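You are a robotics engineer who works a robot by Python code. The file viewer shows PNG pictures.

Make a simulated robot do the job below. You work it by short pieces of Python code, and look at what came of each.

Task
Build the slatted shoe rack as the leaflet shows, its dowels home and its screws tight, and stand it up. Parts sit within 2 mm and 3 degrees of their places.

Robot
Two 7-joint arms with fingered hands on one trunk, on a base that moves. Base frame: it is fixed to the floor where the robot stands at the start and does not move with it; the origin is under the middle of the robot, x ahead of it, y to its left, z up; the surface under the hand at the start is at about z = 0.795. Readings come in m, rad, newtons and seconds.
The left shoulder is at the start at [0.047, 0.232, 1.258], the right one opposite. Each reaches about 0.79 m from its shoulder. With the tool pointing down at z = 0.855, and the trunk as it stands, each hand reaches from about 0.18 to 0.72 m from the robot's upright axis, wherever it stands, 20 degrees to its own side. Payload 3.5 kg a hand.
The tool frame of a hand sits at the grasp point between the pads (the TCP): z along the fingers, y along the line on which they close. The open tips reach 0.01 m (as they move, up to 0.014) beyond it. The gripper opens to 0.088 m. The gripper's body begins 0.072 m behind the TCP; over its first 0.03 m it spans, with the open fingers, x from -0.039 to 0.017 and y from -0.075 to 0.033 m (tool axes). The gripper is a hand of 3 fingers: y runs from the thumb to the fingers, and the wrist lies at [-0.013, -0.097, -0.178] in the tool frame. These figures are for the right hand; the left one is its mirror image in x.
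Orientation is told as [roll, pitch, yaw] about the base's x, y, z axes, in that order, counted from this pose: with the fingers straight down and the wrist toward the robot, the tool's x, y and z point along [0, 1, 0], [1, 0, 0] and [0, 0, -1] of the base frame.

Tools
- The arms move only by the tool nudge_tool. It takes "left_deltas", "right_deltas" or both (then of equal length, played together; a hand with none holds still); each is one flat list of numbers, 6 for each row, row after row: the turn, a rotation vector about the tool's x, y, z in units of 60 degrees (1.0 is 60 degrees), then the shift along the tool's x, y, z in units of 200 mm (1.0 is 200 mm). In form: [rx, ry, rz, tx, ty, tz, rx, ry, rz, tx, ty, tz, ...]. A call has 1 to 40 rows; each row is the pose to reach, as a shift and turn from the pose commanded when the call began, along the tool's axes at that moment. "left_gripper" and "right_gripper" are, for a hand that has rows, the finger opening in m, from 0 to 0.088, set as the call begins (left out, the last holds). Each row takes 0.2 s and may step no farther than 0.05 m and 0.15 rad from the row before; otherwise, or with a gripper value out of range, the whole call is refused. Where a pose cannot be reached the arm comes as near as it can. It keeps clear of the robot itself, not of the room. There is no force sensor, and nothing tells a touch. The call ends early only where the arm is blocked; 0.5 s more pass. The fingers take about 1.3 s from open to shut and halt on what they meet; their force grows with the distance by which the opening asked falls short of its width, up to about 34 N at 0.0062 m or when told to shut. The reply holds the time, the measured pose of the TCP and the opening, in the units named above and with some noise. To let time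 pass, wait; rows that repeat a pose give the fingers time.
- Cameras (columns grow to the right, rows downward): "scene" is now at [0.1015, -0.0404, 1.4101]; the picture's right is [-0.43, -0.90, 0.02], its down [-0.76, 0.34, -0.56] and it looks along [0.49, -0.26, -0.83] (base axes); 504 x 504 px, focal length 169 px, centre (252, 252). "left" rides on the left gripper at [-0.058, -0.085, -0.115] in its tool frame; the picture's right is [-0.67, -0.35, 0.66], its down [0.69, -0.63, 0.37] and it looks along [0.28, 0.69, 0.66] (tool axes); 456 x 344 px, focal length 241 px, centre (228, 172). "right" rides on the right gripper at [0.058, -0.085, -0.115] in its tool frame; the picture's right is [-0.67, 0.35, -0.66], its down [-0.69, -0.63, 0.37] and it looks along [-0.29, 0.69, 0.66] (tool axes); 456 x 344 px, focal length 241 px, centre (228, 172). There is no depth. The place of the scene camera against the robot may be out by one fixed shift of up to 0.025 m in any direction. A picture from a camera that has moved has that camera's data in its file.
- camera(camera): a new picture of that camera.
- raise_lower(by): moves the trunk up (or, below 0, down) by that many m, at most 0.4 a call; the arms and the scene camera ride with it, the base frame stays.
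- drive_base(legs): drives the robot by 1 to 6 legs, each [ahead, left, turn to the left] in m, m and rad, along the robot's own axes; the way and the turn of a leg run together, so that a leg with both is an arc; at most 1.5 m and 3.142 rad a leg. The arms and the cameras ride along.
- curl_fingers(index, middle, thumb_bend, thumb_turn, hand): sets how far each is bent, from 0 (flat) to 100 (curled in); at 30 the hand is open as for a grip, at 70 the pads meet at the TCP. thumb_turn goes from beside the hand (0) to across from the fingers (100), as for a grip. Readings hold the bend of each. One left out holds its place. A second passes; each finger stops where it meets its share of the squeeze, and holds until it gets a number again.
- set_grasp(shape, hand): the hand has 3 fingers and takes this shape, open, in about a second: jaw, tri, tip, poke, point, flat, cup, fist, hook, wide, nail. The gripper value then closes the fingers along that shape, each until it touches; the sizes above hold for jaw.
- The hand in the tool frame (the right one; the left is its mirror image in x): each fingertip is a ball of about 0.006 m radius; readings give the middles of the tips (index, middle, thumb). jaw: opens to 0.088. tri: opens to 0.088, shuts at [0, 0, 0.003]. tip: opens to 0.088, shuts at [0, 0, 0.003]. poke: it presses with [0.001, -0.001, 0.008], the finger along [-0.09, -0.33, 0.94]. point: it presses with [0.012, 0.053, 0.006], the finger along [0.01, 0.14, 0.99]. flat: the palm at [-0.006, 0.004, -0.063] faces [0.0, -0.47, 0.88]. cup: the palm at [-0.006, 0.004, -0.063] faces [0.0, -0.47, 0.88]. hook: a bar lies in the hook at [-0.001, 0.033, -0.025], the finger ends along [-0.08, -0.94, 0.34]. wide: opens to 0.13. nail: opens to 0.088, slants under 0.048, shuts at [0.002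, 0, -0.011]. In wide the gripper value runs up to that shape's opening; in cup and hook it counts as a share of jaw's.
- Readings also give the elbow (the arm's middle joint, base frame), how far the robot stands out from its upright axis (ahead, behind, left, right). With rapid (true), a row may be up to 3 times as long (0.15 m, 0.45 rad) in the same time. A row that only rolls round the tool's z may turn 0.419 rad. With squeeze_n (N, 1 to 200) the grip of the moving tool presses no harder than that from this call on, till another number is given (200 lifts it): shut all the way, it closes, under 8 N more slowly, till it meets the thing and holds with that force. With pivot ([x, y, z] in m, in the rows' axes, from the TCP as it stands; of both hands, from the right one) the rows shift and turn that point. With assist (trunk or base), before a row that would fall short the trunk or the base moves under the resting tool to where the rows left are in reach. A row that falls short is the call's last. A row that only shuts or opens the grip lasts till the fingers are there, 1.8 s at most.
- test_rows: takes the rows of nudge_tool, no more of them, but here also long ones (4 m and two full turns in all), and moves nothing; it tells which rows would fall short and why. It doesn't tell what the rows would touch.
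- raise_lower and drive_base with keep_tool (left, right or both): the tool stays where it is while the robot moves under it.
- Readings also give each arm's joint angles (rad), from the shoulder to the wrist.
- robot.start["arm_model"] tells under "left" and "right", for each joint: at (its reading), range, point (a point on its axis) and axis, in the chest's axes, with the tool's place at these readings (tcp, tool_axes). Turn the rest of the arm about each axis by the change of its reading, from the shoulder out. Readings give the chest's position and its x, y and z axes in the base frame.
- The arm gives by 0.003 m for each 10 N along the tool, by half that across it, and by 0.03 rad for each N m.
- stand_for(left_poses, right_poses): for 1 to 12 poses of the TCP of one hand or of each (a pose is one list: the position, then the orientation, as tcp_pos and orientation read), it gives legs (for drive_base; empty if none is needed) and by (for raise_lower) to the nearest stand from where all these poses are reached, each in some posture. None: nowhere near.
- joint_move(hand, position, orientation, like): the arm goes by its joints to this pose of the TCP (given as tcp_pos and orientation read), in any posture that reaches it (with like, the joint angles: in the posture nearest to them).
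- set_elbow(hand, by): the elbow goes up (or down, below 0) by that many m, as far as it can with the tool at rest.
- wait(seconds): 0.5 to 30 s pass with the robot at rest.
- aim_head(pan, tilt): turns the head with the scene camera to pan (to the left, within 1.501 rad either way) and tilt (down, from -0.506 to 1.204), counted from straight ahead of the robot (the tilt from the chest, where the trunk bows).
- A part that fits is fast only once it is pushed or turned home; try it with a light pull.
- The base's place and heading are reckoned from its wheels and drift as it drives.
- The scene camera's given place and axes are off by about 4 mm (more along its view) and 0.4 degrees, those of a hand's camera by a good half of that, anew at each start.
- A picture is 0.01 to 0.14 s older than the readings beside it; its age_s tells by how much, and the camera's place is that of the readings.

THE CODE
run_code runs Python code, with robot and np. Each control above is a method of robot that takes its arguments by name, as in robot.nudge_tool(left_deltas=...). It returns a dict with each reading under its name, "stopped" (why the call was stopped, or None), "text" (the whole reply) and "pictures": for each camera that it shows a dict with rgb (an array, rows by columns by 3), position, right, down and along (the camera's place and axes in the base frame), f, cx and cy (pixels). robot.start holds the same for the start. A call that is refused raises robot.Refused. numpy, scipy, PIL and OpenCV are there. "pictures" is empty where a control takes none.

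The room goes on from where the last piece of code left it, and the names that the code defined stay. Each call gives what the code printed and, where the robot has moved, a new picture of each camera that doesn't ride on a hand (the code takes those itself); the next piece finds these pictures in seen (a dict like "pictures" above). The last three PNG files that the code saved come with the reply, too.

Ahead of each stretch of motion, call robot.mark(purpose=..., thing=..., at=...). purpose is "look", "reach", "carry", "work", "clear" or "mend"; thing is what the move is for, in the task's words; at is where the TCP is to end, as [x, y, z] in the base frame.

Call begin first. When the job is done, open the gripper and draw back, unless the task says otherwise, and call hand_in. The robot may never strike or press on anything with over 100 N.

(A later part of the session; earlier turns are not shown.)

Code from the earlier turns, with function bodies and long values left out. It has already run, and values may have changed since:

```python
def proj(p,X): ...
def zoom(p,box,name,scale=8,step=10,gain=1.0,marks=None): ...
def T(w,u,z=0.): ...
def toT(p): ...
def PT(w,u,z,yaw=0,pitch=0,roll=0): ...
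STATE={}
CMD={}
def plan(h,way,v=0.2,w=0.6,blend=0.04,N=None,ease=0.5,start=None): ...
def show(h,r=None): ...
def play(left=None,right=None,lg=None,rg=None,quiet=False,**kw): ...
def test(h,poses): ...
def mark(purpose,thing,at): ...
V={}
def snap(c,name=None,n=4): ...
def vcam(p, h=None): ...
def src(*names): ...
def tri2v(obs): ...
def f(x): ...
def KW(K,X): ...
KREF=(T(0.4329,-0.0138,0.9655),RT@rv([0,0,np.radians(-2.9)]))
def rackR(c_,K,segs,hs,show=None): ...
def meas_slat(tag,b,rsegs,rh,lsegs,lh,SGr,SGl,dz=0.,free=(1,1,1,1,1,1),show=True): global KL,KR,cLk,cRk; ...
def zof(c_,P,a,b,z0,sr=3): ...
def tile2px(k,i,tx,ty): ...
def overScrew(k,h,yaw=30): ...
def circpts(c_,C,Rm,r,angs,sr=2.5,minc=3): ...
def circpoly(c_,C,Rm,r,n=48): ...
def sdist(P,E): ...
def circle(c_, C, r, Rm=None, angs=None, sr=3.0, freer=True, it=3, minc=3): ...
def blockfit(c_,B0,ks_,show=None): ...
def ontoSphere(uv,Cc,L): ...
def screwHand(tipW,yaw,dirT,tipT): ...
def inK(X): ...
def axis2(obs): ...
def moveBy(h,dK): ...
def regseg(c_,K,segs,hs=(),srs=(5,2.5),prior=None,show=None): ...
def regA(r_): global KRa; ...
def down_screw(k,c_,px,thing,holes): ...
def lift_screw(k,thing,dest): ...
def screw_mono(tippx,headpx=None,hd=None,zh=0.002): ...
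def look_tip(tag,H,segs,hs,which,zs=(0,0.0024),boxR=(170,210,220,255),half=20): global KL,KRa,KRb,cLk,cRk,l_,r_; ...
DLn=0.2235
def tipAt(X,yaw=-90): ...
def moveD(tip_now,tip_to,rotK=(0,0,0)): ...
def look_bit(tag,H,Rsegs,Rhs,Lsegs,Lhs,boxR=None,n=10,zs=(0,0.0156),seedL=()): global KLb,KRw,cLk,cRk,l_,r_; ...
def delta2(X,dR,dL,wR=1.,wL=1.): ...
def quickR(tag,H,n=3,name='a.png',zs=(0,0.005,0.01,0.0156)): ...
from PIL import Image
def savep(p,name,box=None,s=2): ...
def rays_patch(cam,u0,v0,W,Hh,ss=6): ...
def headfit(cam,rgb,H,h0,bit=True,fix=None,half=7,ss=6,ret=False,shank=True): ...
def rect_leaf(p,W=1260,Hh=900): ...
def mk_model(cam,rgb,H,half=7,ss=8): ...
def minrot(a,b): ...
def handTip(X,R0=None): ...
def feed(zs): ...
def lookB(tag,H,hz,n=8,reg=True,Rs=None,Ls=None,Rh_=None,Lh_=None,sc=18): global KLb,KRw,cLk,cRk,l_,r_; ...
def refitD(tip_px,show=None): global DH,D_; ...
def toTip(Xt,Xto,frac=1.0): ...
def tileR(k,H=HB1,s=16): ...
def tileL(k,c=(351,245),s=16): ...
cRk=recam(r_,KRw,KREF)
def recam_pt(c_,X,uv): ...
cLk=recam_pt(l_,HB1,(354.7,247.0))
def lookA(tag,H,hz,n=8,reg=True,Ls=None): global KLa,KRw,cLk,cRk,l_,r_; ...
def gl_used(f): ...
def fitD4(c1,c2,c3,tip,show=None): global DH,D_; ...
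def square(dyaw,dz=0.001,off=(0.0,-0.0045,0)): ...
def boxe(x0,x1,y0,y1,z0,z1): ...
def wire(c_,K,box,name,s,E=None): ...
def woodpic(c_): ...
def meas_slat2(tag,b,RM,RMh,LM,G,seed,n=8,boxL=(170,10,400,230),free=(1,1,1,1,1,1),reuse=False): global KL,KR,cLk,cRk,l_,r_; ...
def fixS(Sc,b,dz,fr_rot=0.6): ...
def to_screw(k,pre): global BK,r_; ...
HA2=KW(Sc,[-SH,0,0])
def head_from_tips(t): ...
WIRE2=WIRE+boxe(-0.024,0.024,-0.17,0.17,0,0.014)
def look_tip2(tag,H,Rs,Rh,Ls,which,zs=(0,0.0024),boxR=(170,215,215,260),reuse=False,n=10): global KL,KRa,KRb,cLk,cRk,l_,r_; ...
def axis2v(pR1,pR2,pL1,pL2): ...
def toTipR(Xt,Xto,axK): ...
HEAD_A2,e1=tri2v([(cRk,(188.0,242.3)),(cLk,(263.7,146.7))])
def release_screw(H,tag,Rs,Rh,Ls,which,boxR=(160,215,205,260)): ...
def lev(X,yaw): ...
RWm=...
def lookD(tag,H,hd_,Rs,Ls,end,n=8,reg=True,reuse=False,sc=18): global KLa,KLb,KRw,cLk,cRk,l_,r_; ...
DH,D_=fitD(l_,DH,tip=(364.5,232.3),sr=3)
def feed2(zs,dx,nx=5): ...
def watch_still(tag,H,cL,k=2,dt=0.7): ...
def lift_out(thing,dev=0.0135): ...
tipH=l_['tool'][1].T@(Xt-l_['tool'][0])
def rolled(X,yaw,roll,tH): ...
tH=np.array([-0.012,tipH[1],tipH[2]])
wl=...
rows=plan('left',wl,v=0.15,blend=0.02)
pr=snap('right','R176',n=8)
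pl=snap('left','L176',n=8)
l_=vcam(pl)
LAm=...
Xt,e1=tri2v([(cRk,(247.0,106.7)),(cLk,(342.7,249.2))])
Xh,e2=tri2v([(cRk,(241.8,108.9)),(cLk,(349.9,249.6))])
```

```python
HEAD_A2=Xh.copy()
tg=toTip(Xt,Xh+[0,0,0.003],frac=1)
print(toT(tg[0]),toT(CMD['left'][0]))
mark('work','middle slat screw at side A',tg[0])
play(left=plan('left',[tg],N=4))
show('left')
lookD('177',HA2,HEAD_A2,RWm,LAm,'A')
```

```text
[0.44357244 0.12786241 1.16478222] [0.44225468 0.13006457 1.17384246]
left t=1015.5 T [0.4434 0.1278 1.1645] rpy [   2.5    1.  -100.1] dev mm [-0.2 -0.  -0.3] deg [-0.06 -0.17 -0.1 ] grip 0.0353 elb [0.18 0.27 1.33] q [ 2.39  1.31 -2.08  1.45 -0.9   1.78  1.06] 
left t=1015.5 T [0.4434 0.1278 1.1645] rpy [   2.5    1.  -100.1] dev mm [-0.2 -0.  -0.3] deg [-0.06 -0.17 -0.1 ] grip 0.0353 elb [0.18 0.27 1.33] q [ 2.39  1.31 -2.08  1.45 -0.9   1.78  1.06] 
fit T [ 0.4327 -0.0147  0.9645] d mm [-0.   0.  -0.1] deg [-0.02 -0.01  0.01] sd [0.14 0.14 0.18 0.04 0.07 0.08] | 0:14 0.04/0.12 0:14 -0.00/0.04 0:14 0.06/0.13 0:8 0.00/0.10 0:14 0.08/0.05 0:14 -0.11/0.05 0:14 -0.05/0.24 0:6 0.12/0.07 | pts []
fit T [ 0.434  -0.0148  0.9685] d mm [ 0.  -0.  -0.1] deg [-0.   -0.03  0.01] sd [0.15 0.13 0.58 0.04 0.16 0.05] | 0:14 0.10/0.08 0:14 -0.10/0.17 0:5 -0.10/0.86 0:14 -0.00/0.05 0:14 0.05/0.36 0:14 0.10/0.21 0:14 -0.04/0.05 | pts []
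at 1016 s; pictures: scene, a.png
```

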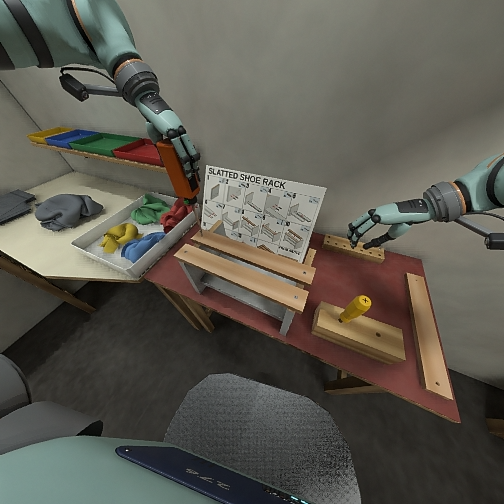

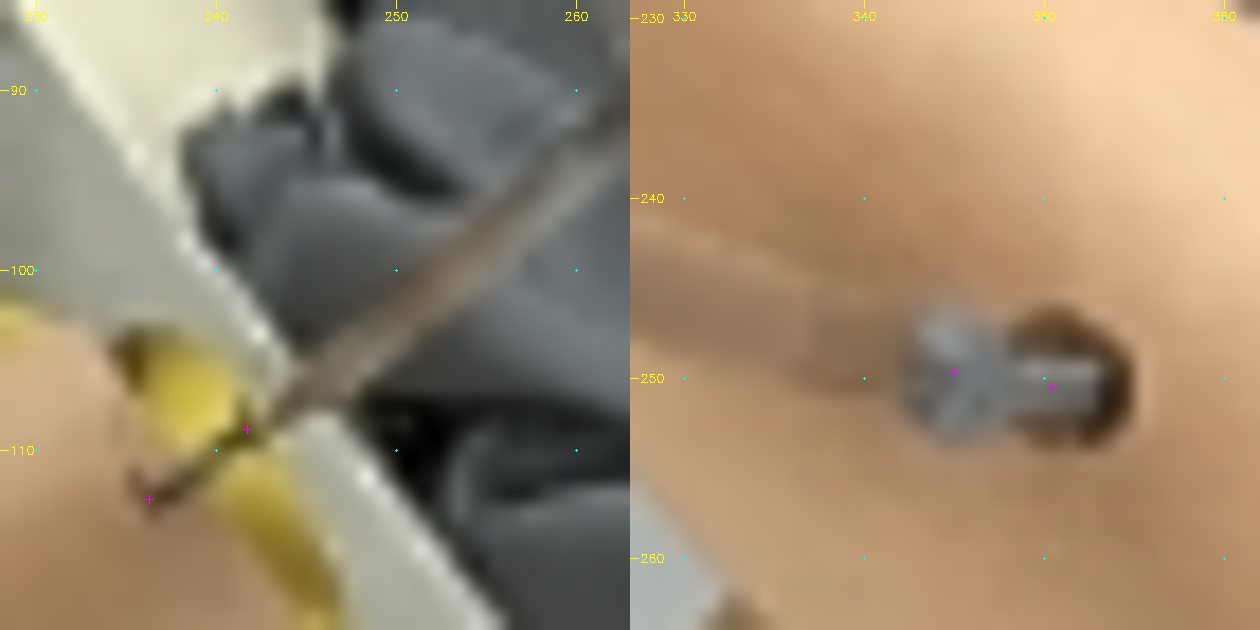

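```python
Xt,e1=tri2v([(cRk,(243.1,108.1)),(cLk,(342.7,249.2))]); Xh,e2=tri2v([(cRk,(241.8,108.9)),(cLk,(345.2,249.8))])
print(toT(Xt),e1,toT(Xh),e2, toT(Xh-Xt)*1000)
a=zoom(l_,(325,235,360,262),None,scale=30,gain=2.0); Image.fromarray(a).save('a.png')
```

```text
[0.44309117 0.13383991 0.9977059 ] [[0.0, 0.0], [0.0, -0.0]] [0.44247718 0.13491063 0.99413851] [[-0.0, -0.0], [-0.1, 0.1]] [-0.61398778  1.07072382 -3.56738832]
at 1016 s; pictures: a.png
```

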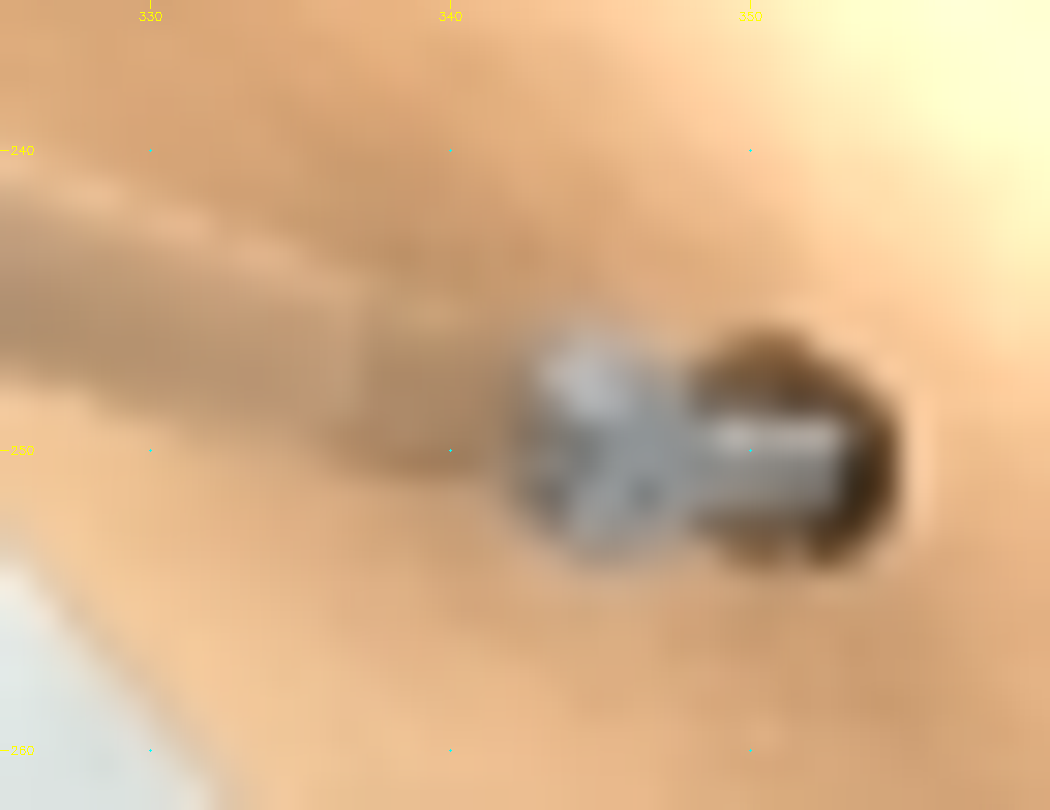

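```python
p_,R_=CMD['left']; tg=(p_+T(-0.0004,0.0006,-0.0032)-T(0,0,0),R_)
play(left=plan('left',[tg],N=3))
lookD('178',HA2,HEAD_A2,RWm,LAm,'A')
```

```text
left t=1016.3 T [0.4424 0.1289 1.162 ] rpy [   2.5    0.9 -100.1] dev mm [-0.8  0.4  0.4] deg [-0.17 -0.15 -0.1 ] grip 0.0357 elb [0.18 0.28 1.33] q [ 2.39  1.31 -2.08  1.46 -0.9   1.78  1.06] 
fit T [ 0.4327 -0.0149  0.9645] d mm [ 0. -0.  0.] deg [0.01 0.01 0.  ] sd [0.15 0.14 0.19 0.04 0.07 0.08] | 0:14 0.00/0.10 0:14 -0.00/0.04 0:14 -0.01/0.27 0:8 -0.01/0.14 0:14 -0.00/0.06 0:14 -0.01/0.06 0:14 -0.03/0.13 0:6 0.12/0.58 | pts []
fit T [ 0.4333 -0.0136  0.9689] d mm [ 0. -0. -0.] deg [-0.   -0.03  0.01] sd [0.15 0.13 0.55 0.04 0.16 0.05] | 0:14 0.11/0.10 0:14 -0.09/0.23 0:5 0.01/0.88 0:14 0.00/0.07 0:14 -0.00/0.40 0:14 0.10/0.19 0:14 0.00/0.05 | pts []
at 1016 s; pictures: scene, a.png
```

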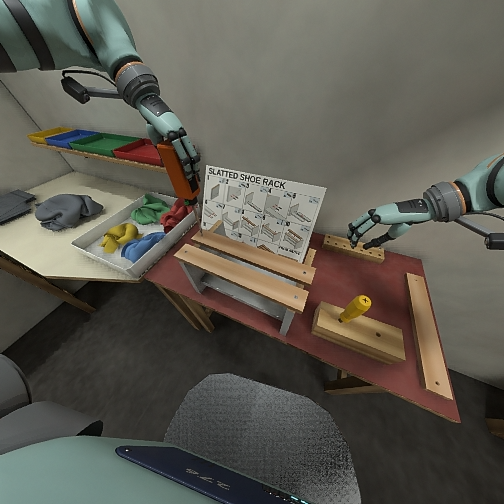

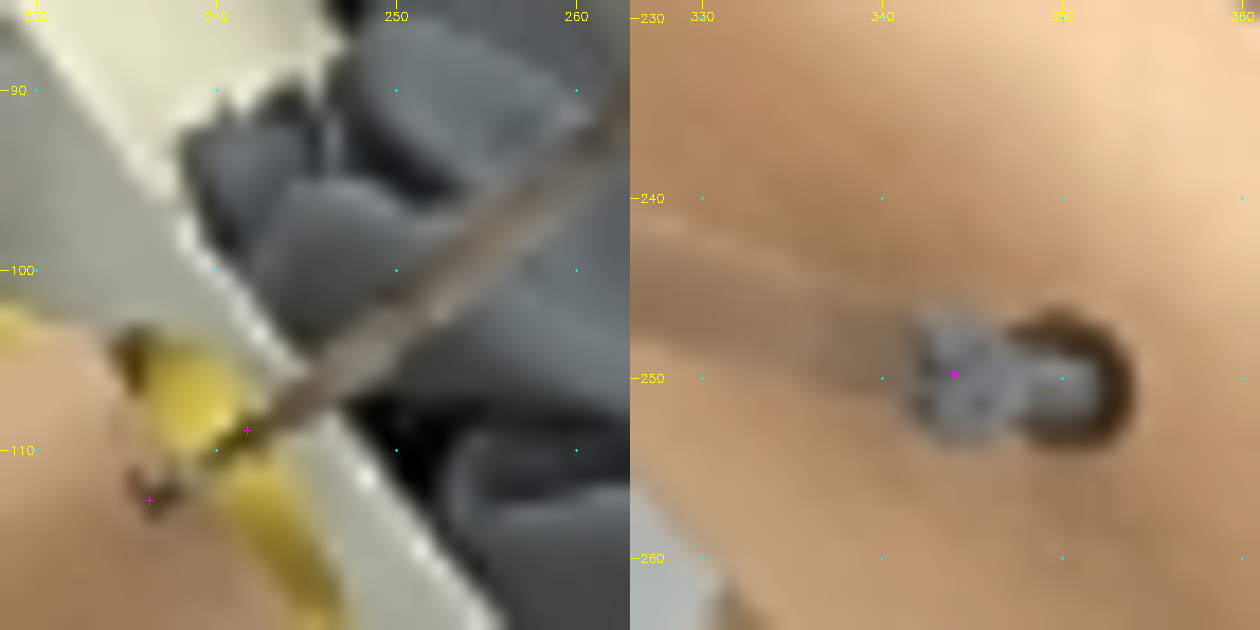

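```python
def cmp3(tags,H,s=24):
    rows=[[],[]]
    for t in tags:
        pr=V['R'+t]; pl=V['L'+t]
        a=zoom(pr,(231,100,249,118),None,scale=s,gain=1.3,step=5); b=zoom(pl,(338,241,356,259),None,scale=s,gain=1.7,step=5)
        rows[0].append(a); rows[1].append(b)
    Image.fromarray(np.vstack([np.hstack(r) for r in rows])).save('a.png')
cmp3(['176','177','178'],HA2)
```

```text
at 1016 s; pictures: a.png
```

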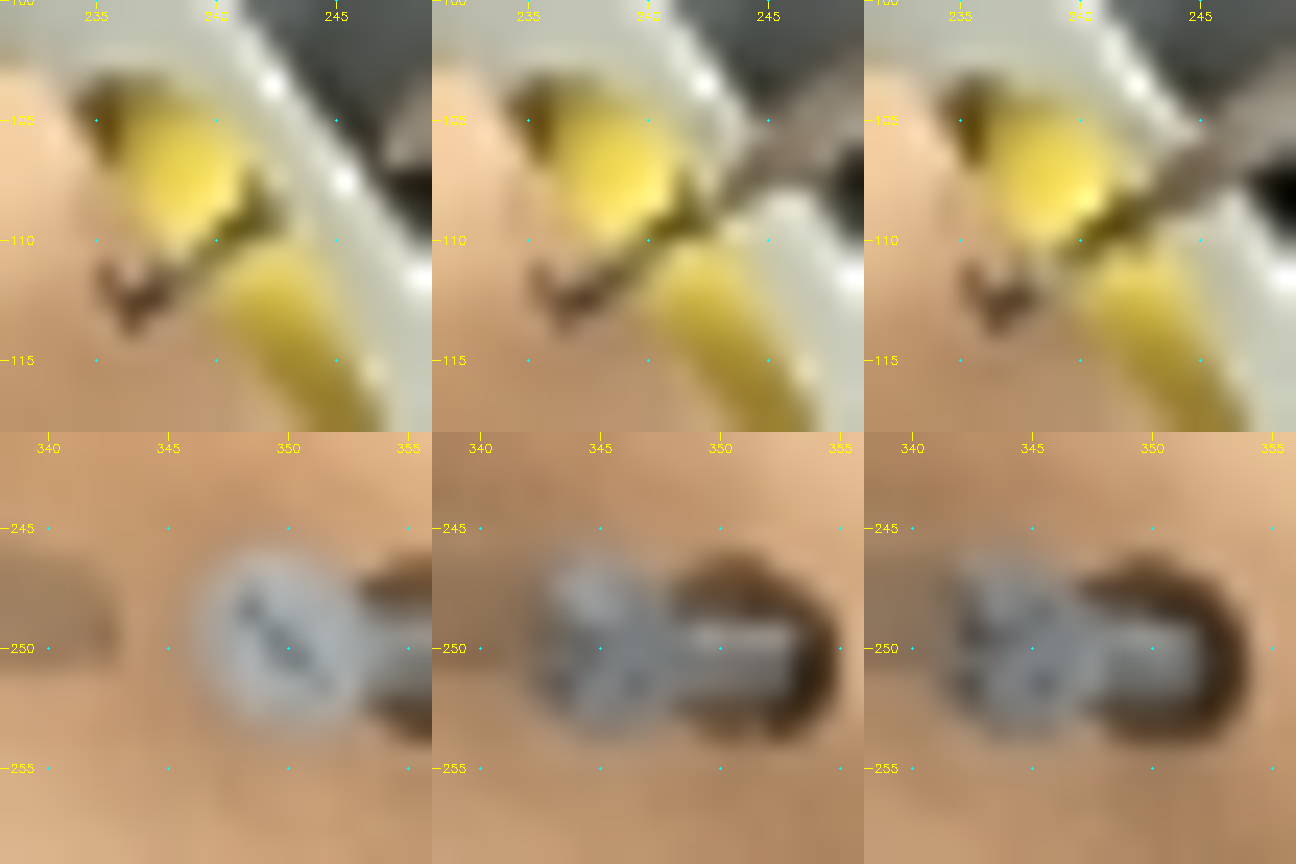

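```python
play(left=plan('left',[moveBy('left',[0,0,-0.003])],N=3))
lookD('179',HA2,HEAD_A2,RWm,LAm,'A'); cmp3(['177','178','179'],HA2); print(STATE['left_fingertips'])
```

```text
left t=1017.1 T [0.4425 0.1282 1.1601] rpy [   2.7    0.9 -100.1] dev mm [-0.7 -0.3  1.5] deg [-0.15 -0.39 -0.1 ] grip 0.036 elb [0.18 0.28 1.33] q [ 2.38  1.31 -2.08  1.46 -0.9   1.77  1.06] 
fit T [ 0.4332 -0.0166  0.9651] d mm [-0. -0.  0.] deg [0.01 0.   0.01] sd [0.15 0.15 0.2  0.04 0.07 0.08] | 0:14 -0.09/0.13 0:14 -0.01/0.00 0:14 -0.00/0.20 0:8 -0.00/0.12 0:14 -0.00/0.05 0:14 -0.00/0.05 0:14 0.01/0.13 0:6 0.20/0.60 | pts []
fit T [ 0.4338 -0.0141  0.9679] d mm [0.1 0.1 0.6] deg [-0.01 -0.03  0.01] sd [0.15 0.13 0.56 0.04 0.16 0.05] | 0:14 0.19/0.09 0:14 -0.11/0.18 0:5 -0.05/0.81 0:14 0.01/0.05 0:14 0.02/0.41 0:14 0.10/0.20 0:14 -0.04/0.05 | pts []
[[-0.0053, 0.0225, 0.0037], [0.0093, 0.0202, 0.0027], [-0.0092, -0.0268, 0.0022]]
at 1024 s; pictures: scene, a.png
```

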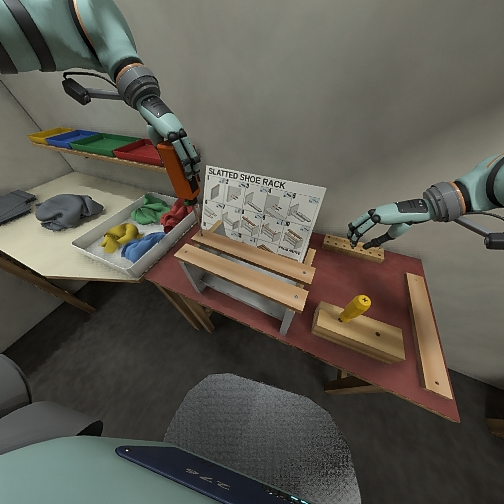

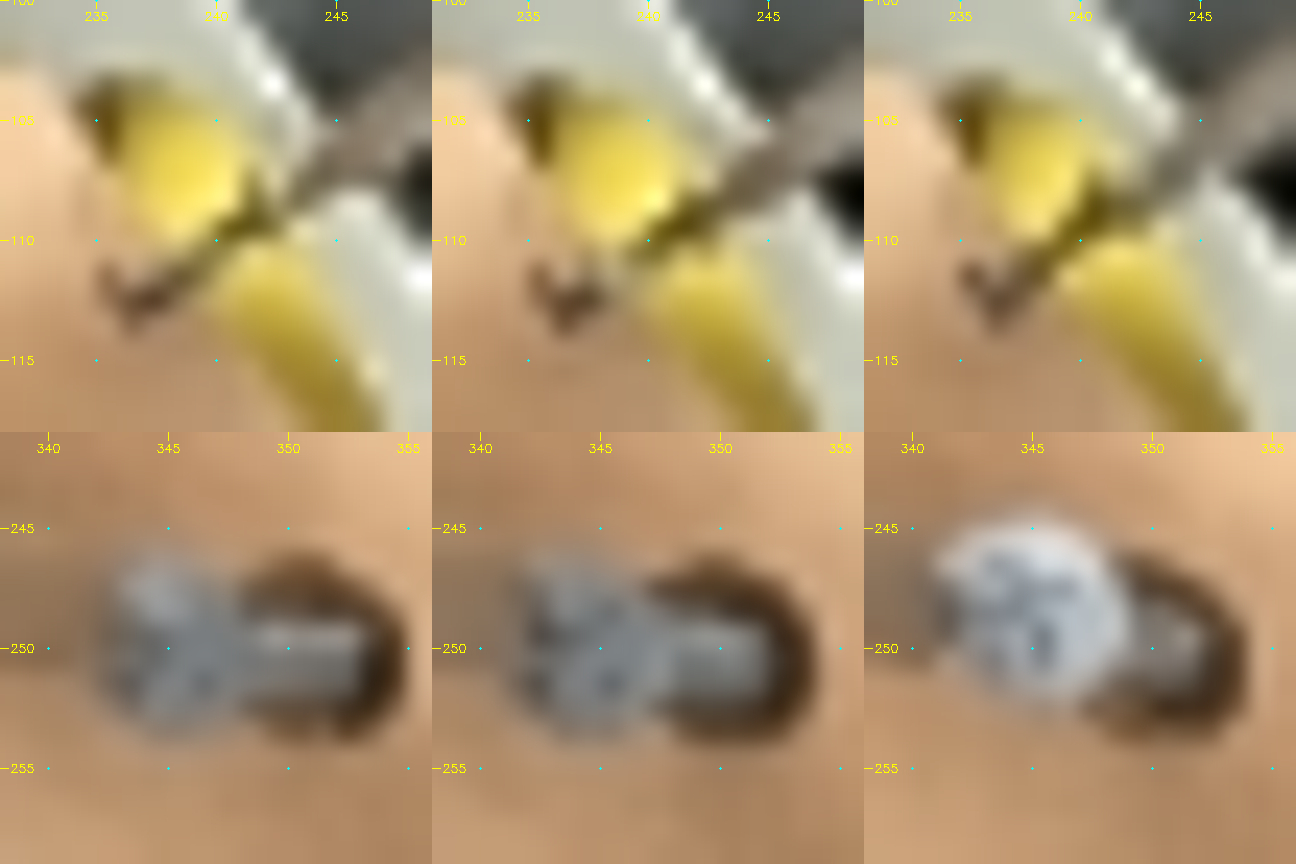

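```python
pl=snap('left','L179b',n=12); pr=snap('right','R179b',n=12)
def stretch(p,box,s,lo,hi,step=5):
    q=dict(p); q['rgb']=np.clip((np.asarray(p['rgb']).astype(float)-lo)/(hi-lo)*255,0,255); return zoom(q,box,None,scale=s,step=step)
a=stretch(pl,(322,236,358,260),26,30,150); b=stretch(pr,(230,94,262,118),26,30,200)
Image.fromarray(a).save('a.png'); Image.fromarray(b).save('b.png')
Xh,e2=tri2v([(cRk,(240.9,108.5)),(cLk,(345.2,248.2))]); print(toT(Xh),e2,toT(HA2))
Xt,e1=tri2v([(cRk,(241.8,108.8)),(cLk,(342.7,249.2))]); print(toT(Xt),e1)
```

```text
[0.44013507 0.13436694 0.9930939 ] [[-0.0, -0.0], [-0.1, 0.1]] [0.44129777 0.1347879  0.9795    ]
[0.4421541  0.13364106 0.99448258] [[0.1, 0.1], [0.1, -0.1]]
at 1035 s; pictures: a.png, b.png
```

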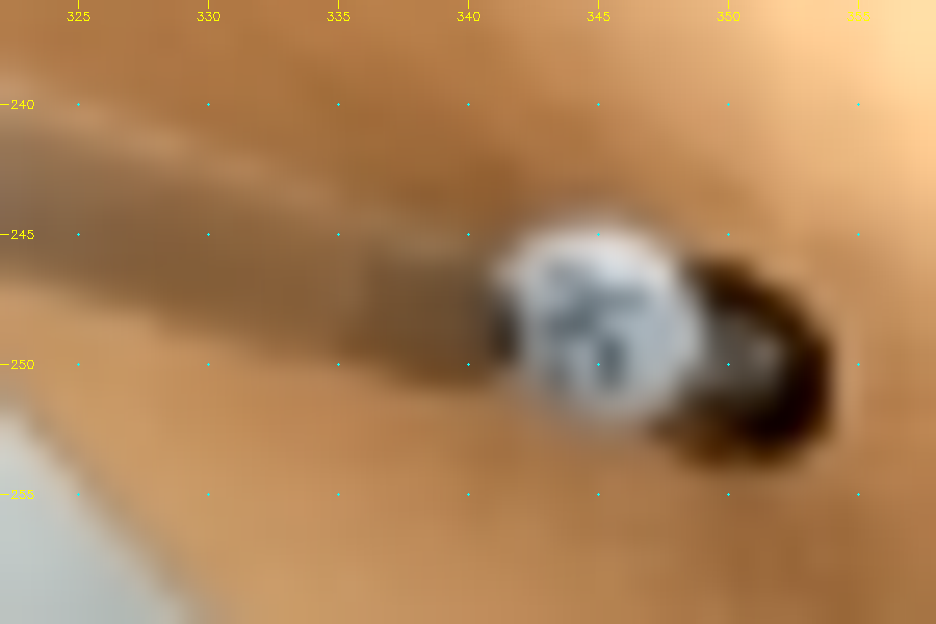

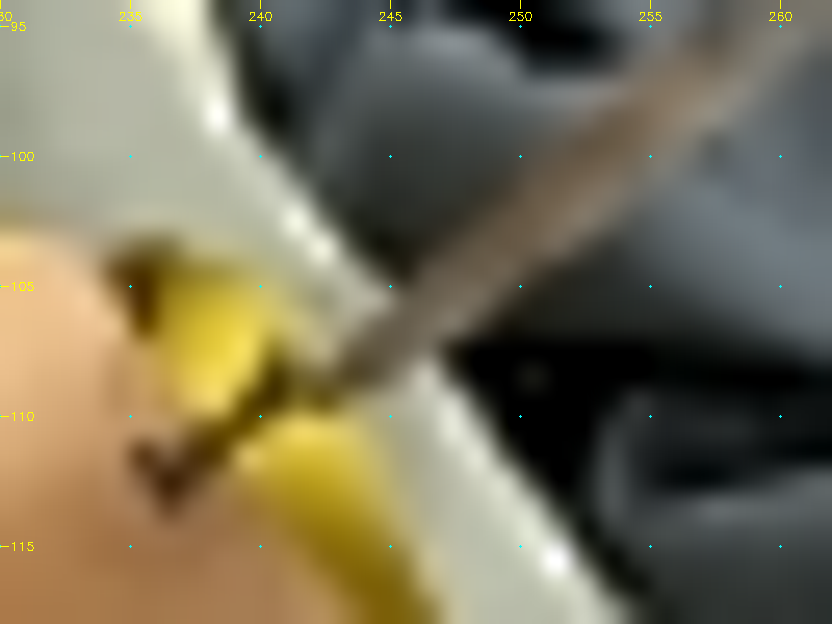

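```python
p_,R_=CMD['left']; dT=lambda a,b,c:T(a,b,c)-T(0,0,0)
play(left=[(p_+dT(-0.0005,0.0002,0.0018),R_),(p_+dT(-0.0019,0.0008,0.002),R_),(p_+dT(-0.0019,0.0008,0.0012),R_)])
lookD('180',HA2,HEAD_A2,RWm,LAm,'A',n=6); 
a=stretch(V['L180'],(330,238,358,258),26,30,150); b=stretch(V['R180'],(230,98,258,118),26,30,200); Image.fromarray(np.hstack([a,b])).save('a.png')
```

```text
left t=1037.6 T [0.4399 0.129  1.1614] rpy [   2.7    0.9 -100.1] dev mm [-1.4 -0.3  1.6] deg [-0.15 -0.39 -0.1 ] grip 0.036 elb [0.17 0.27 1.33] q [ 2.39  1.32 -2.08  1.47 -0.91  1.78  1.06] 
fit T [ 0.4334 -0.0166  0.9652] d mm [ 0.  -0.   0.1] deg [ 0.01  0.   -0.  ] sd [0.15 0.15 0.19 0.04 0.07 0.08] | 0:14 0.01/0.16 0:14 0.01/0.05 0:14 0.05/0.19 0:8 -0.00/0.13 0:14 -0.01/0.05 0:14 -0.01/0.06 0:14 -0.05/0.19 0:6 0.10/0.59 | pts []
fit T [ 0.4327 -0.0152  0.9687] d mm [ 0. -0. -0.] deg [-0.   -0.01 -0.  ] sd [0.15 0.14 0.59 0.04 0.16 0.05] | 0:14 0.10/0.10 0:14 -0.15/0.19 0:5 -0.19/0.76 0:14 -0.00/0.04 0:14 -0.01/0.27 0:14 0.10/0.18 0:14 -0.09/0.05 | pts []
at 1038 s; pictures: scene, a.png
```

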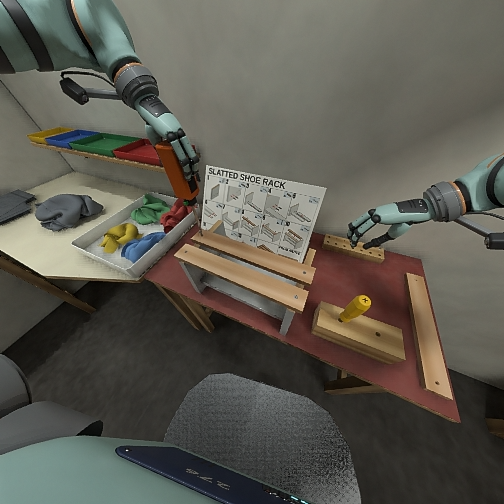

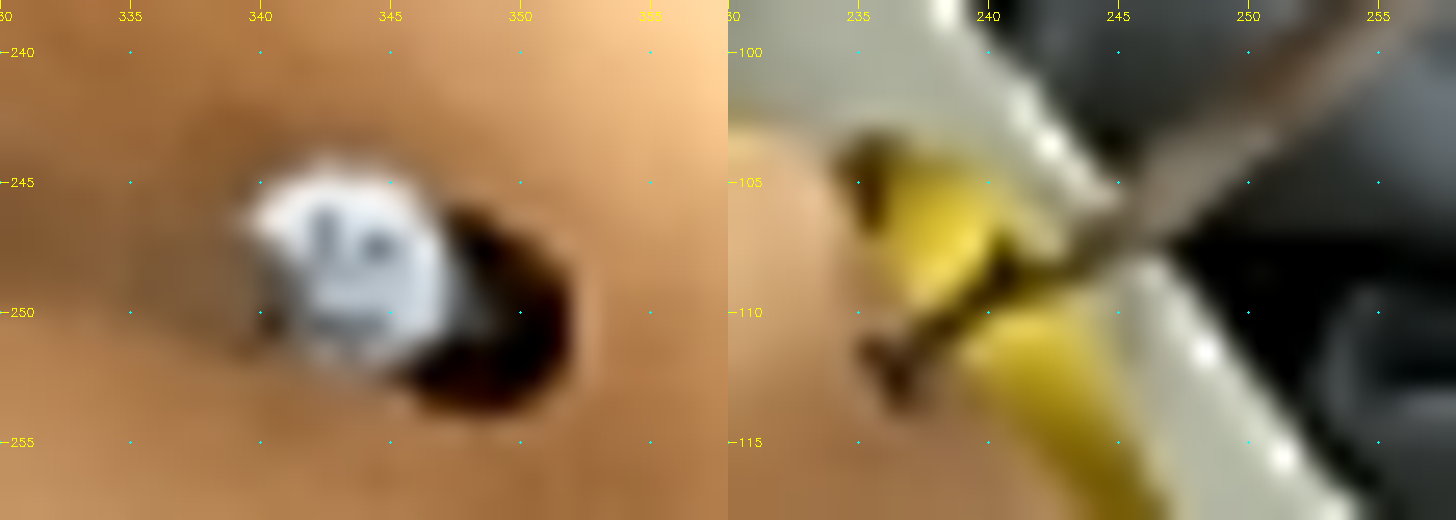

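```python
mark('mend','middle slat screw at side A',moveBy('left',[0,0,0.0035])[0])
play(left=plan('left',[moveBy('left',[0,0,0.0035])],N=3))
lookD('181',HA2,HEAD_A2,RWm,LAm,'A',n=8); 
a=stretch(V['L181'],(330,238,358,258),26,30,150); b=stretch(V['R181'],(230,98,258,118),26,30,200); Image.fromarray(np.hstack([a,b])).save('b.png')
```

```text
left t=1038.8 T [0.4404 0.1301 1.1633] rpy [   2.7    0.9 -100.1] dev mm [-0.9  0.9  0. ] deg [-0.15 -0.39 -0.1 ] grip 0.0359 elb [0.18 0.27 1.33] q [ 2.39  1.32 -2.08  1.47 -0.91  1.78  1.06] 
fit T [ 0.4333 -0.0165  0.9651] d mm [ 0. -0.  0.] deg [ 0.   -0.02 -0.02] sd [0.15 0.15 0.2  0.04 0.07 0.08] | 0:14 -0.01/0.11 0:14 -0.01/0.04 0:14 0.05/0.13 0:8 0.00/0.11 0:14 0.01/0.08 0:14 0.01/0.05 0:14 -0.04/0.23 0:6 0.16/0.59 | pts []
fit T [ 0.434  -0.0139  0.9694] d mm [ 0.1 -0.   0. ] deg [-0.01 -0.06  0.02] sd [0.15 0.13 0.57 0.04 0.17 0.06] | 0:14 0.16/0.10 0:14 -0.14/0.24 0:5 0.15/0.71 0:14 -0.02/0.05 0:14 -0.01/0.26 0:14 0.00/0.16 0:14 -0.01/0.06 | pts []
at 1039 s; pictures: scene, a.png, b.png
```

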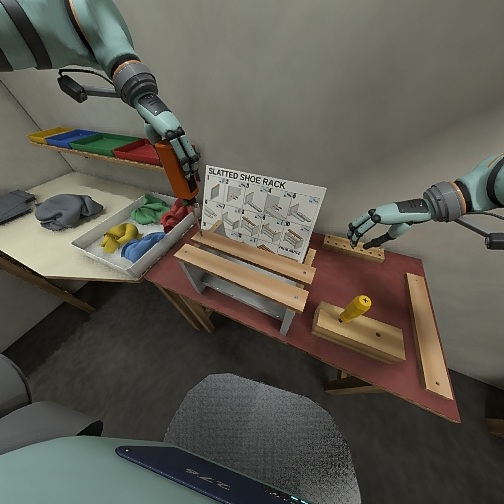

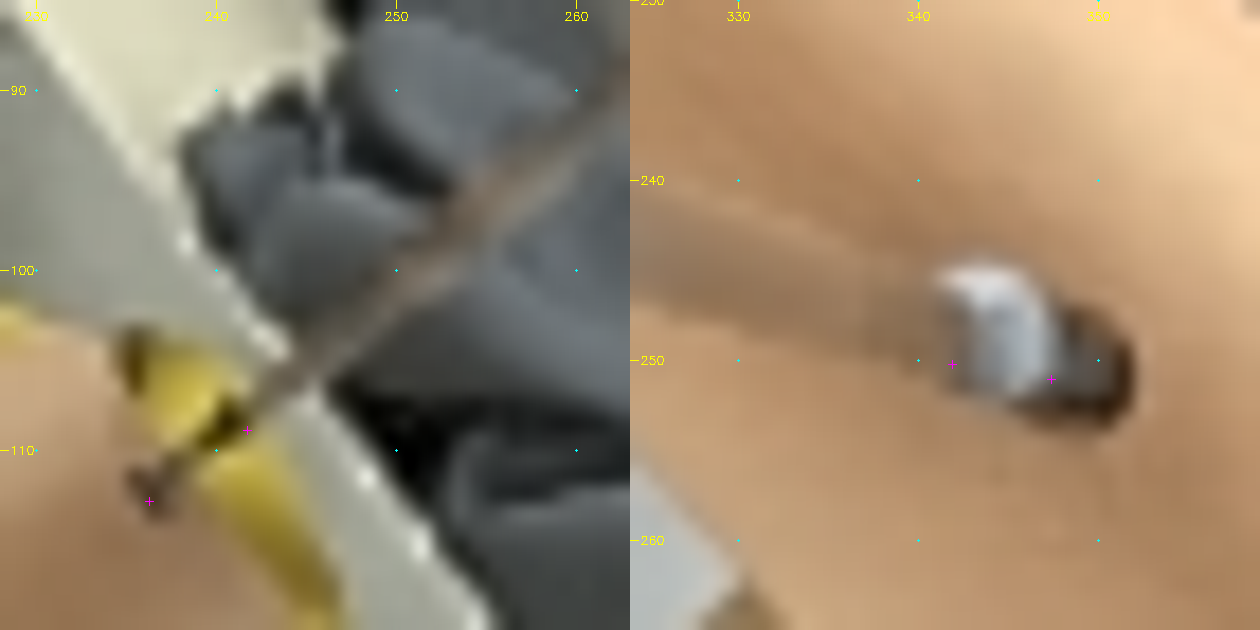

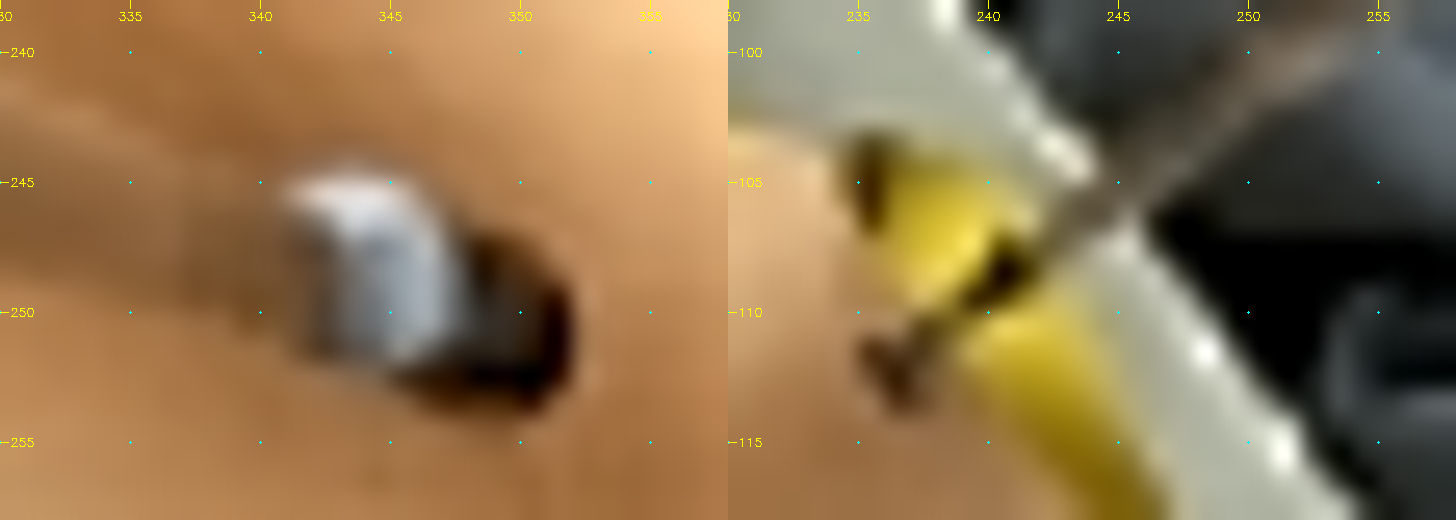

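```python
Xh,e2=tri2v([(cRk,(240.8,108.5)),(cLk,(343.9,248.5))]); print(toT(Xh),e2,toT(HA2))
Xt,e1=tri2v([(cRk,(242.0,107.8)),(cLk,(342.9,249.3))]); print(toT(Xt),e1, toT(Xh-Xt+T(0,0,0))*1000)
print(proj(cLk,[Xh,Xh+[0,0,0.003],Xh+dT(0.003,0,0),Xh+dT(0,0.003,0)]).round(1)); print(proj(cRk,[Xh,Xh+[0,0,0.003],Xh+dT(0.003,0,0),Xh+dT(0,0.003,0)]).round(1))
```

```text
[0.44011046 0.13473116 0.99304863] [[-0.1, -0.1], [-0.2, 0.3]] [0.44129777 0.1347879  0.9795    ]
[0.44080281 0.13539377 0.99586143] [[-0.1, -0.1], [-0.1, 0.1]] [-0.6923496  -0.66261271 -2.81280094]
[[343.7 248.8]
 [342.7 248.4]
 [341.8 250.9]
 [346.  250.9]]
[[240.7 108.4]
 [241.7 107.5]
 [241.6 109.5]
 [241.  108.2]]
at 1039 s; pictures: none, as the robot has not moved
```

```python
p_,R_=CMD['left']; mark('work','middle slat screw at side A',p_+dT(-0.0005,-0.0006,-0.004))
play(left=[(p_+dT(-0.0005,-0.0006,-0.0008),R_),(p_+dT(-0.0005,-0.0006,-0.0024),R_),(p_+dT(-0.0005,-0.0006,-0.004),R_)])
lookD('182',HA2,HEAD_A2,RWm,LAm,'A',n=8); 
def pairAB(t,name='a.png',bl=(330,238,358,258),br=(230,98,258,118)):
    a=stretch(V['L'+t],bl,26,30,150); b=stretch(V['R'+t],br,26,30,200); Image.fromarray(np.hstack([a,b])).save(name)
pairAB('182')
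```

```text
left t=1039.6 T [0.4407 0.1296 1.1595] rpy [   2.5    1.  -100.1] dev mm [-0.1  0.9  0.2] deg [-0.07 -0.23 -0.04] grip 0.0359 elb [0.18 0.27 1.33] q [ 2.38  1.32 -2.07  1.47 -0.91  1.77  1.07] 
fit T [ 0.4325 -0.0159  0.9654] d mm [-0.  0.  0.] deg [0.   0.02 0.01] sd [0.15 0.14 0.19 0.04 0.07 0.08] | 0:14 -0.00/0.09 0:14 0.00/0.03 0:14 0.08/0.21 0:8 -0.01/0.11 0:14 0.01/0.06 0:14 -0.05/0.07 0:14 0.00/0.23 0:6 0.10/0.54 | pts []
fit T [ 0.4338 -0.0137  0.9682] d mm [-0.  -0.  -0.2] deg [ 0.01  0.01 -0.01] sd [0.15 0.13 0.57 0.04 0.16 0.05] | 0:14 0.15/0.12 0:14 -0.10/0.16 0:5 -0.21/0.73 0:14 0.00/0.05 0:14 0.01/0.28 0:14 0.10/0.15 0:14 -0.05/0.05 | pts []
at 1040 s; pictures: scene, a.png
```

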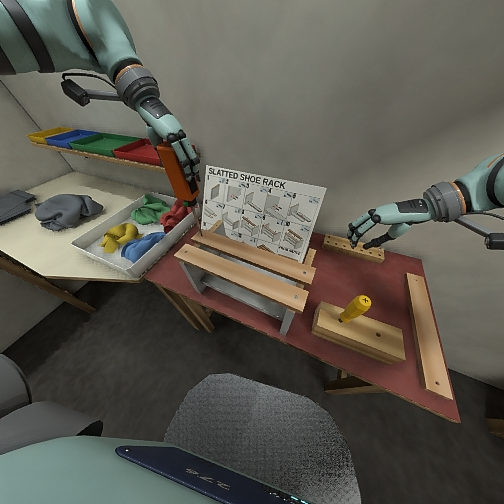

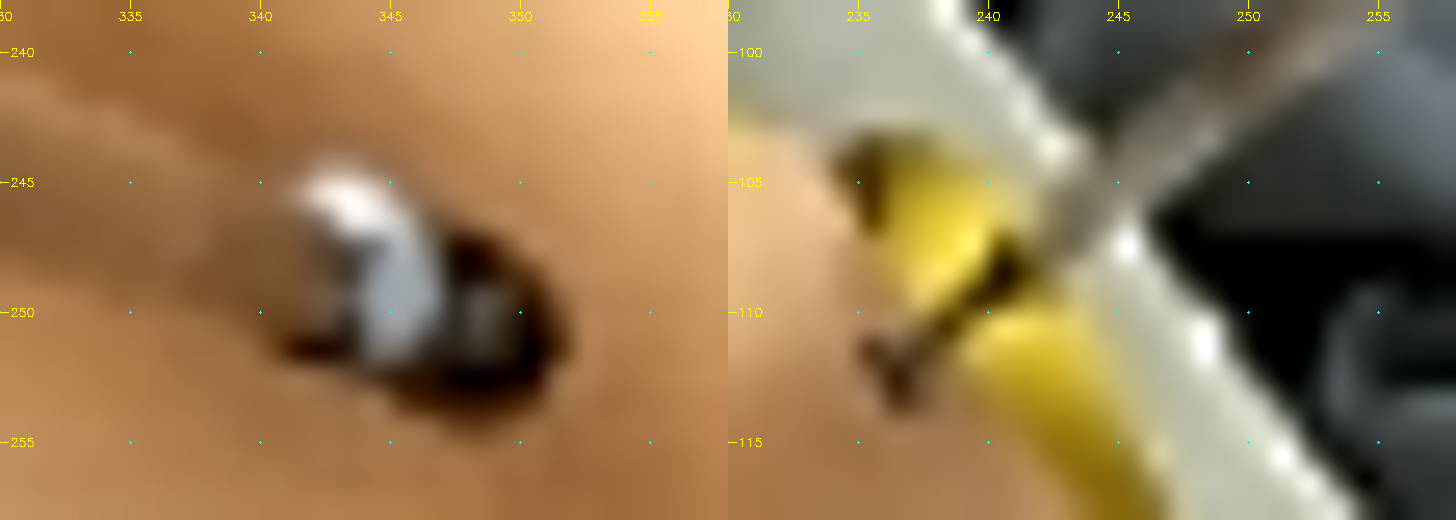

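```python
p_,R_=CMD['left']
play(left=[(p_+dT(0,0,-0.001),R_),(p_+dT(0.0002,0,-0.002),R_),(p_+dT(0.0005,0,-0.0028),R_)])
lookD('183',HA2,HEAD_A2,RWm,LAm,'A',n=6); pairAB('183'); print(STATE['left_fingertips'])
```

```text
left t=1040.4 T [0.441  0.1289 1.1582] rpy [  2.6   1.  -99.9] dev mm [-0.3  0.2  1.7] deg [-0.03 -0.35  0.07] grip 0.036 elb [0.18 0.27 1.33] q [ 2.38  1.32 -2.07  1.48 -0.9   1.76  1.07] 
fit T [ 0.4326 -0.016   0.9655] d mm [ 0. -0.  0.] deg [ 0.   -0.02 -0.01] sd [0.15 0.14 0.19 0.04 0.07 0.08] | 0:14 -0.10/0.11 0:14 -0.01/0.04 0:14 0.10/0.17 0:8 -0.00/0.24 0:14 -0.01/0.06 0:14 -0.01/0.06 0:14 -0.04/0.27 0:6 0.19/0.09 | pts []
fit T [ 0.434  -0.0138  0.9679] d mm [-0.  -0.  -0.1] deg [ 0.    0.01 -0.  ] sd [0.15 0.14 0.58 0.04 0.16 0.05] | 0:14 0.19/0.11 0:14 -0.06/0.19 0:5 -0.28/0.67 0:14 0.00/0.05 0:14 0.01/0.26 0:14 0.12/0.16 0:14 -0.09/0.05 | pts []
[[-0.0053, 0.0225, 0.0037], [0.0093, 0.0202, 0.0027], [-0.0102, -0.0275, 0.0017]]
at 1040 s; pictures: scene, a.png
```

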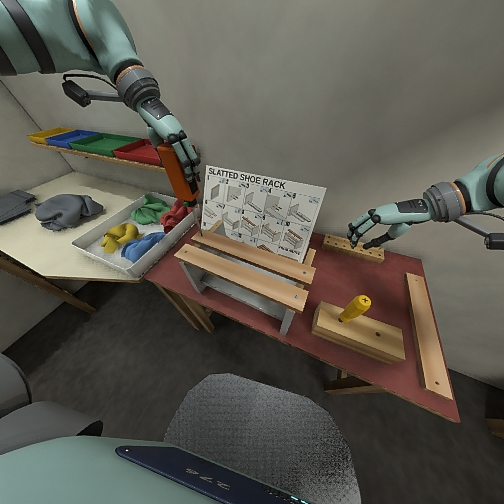

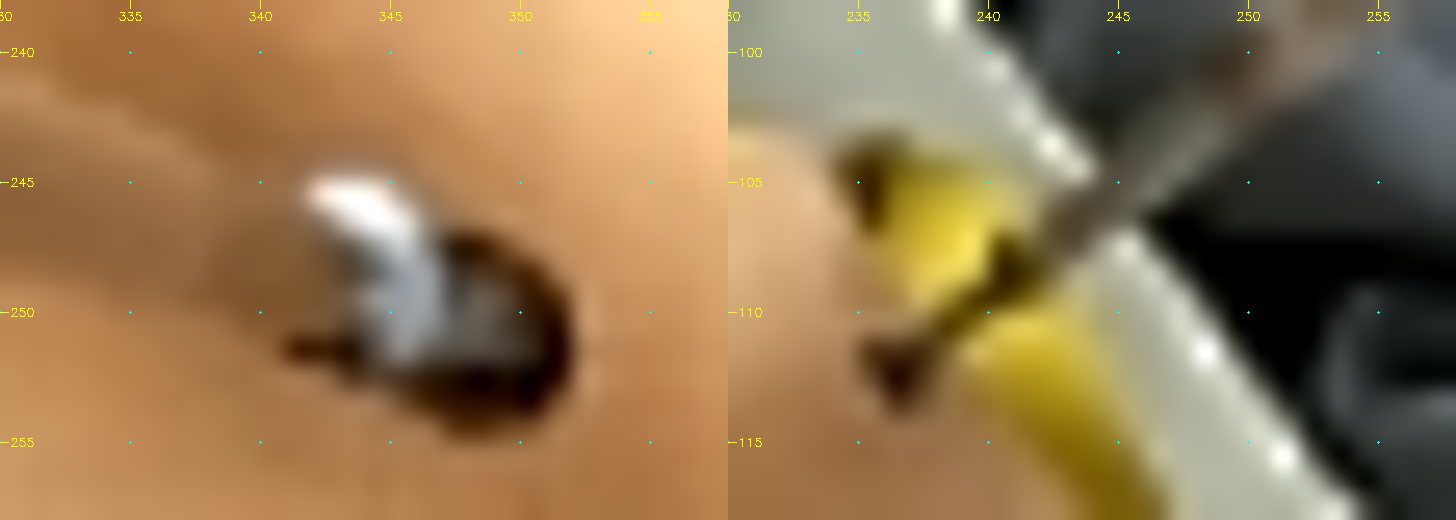

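```python
p_,R_=CMD['left']
zs=[0,0.0015,0.003,0.0043]+[0.0043+0.00026*i for i in range(1,15)]
mark('work','middle slat screw at side A',p_+dT(0.0006,0,-zs[-1]))
play(left=[(p_+dT(0.0006*min(1,i/4),0,-z),R_) for i,z in enumerate(zs)],squeeze_n=15); print(STATE['left_fingertips'])
lookD('184',HA2,HEAD_A2,RWm,LAm,'A',n=3,reg=False)
```

```text
left t=1044.4 T [0.4413 0.1278 1.1538] rpy [  2.8   1.1 -99.8] dev mm [-0.6 -0.8  5.3] deg [ 0.01 -0.47  0.24] grip 0.0345 elb [0.18 0.28 1.33] q [ 2.37  1.33 -2.07  1.48 -0.9   1.74  1.08] 
[[-0.0054, 0.024, 0.0045], [0.0093, 0.0179, 0.0025], [-0.0149, -0.0241, 0.0023]]
at 1047 s; pictures: scene, a.png
```

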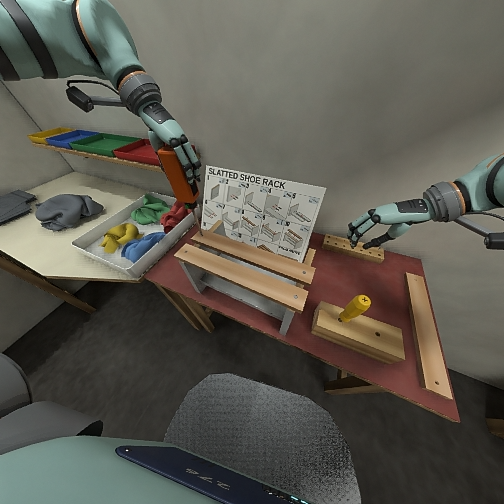

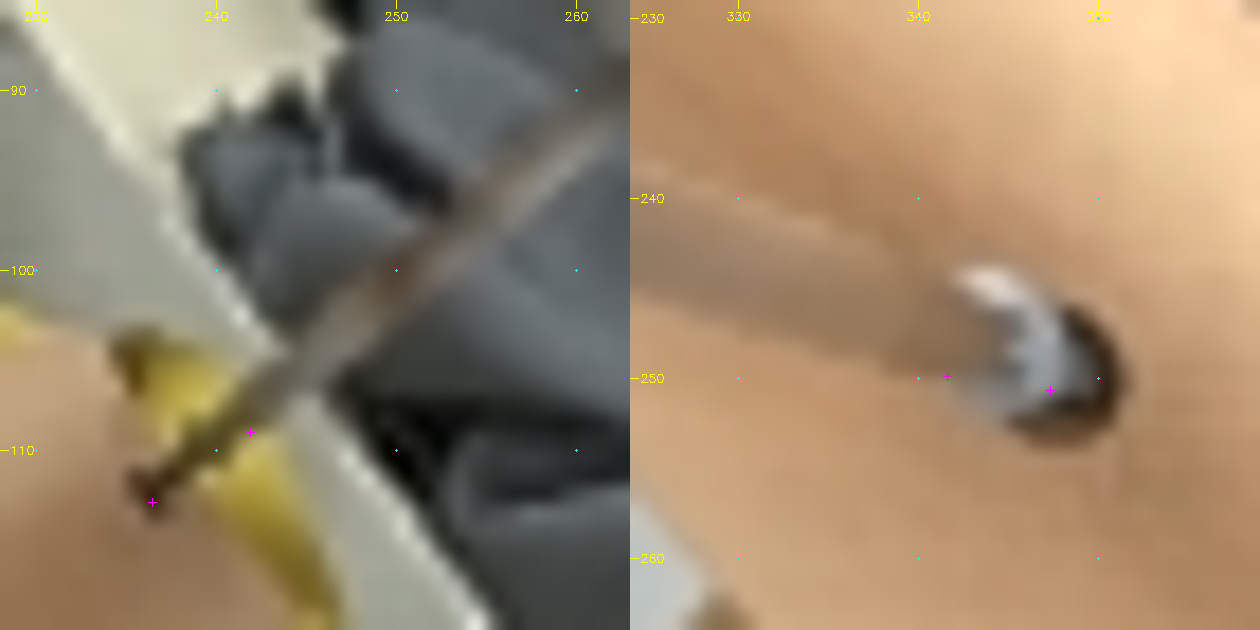

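```python
zs=[0.0005,0.0015,0.0025,0.0035]+[0.0035+0.00022*i for i in range(1,23)]
play(left=feed2(zs,0.004),squeeze_n=20); print(STATE['left_fingertips'])
lookD('185',HA2,HEAD_A2,RWm,LAm,'A',n=3,reg=False)
```

```text
left t=1053.2 T [0.4454 0.1249 1.1475] rpy [  2.8   1.1 -99.5] dev mm [-0.4 -3.1  7.3] deg [-0.   -0.53  0.47] grip 0.0311 elb [0.18 0.27 1.32] q [ 2.35  1.32 -2.07  1.48 -0.9   1.72  1.08] 
[[-0.0054, 0.024, 0.0045], [0.011, 0.0168, 0.0018], [-0.0173, -0.0247, 0.0019]]
at 1056 s; pictures: scene, a.png
```

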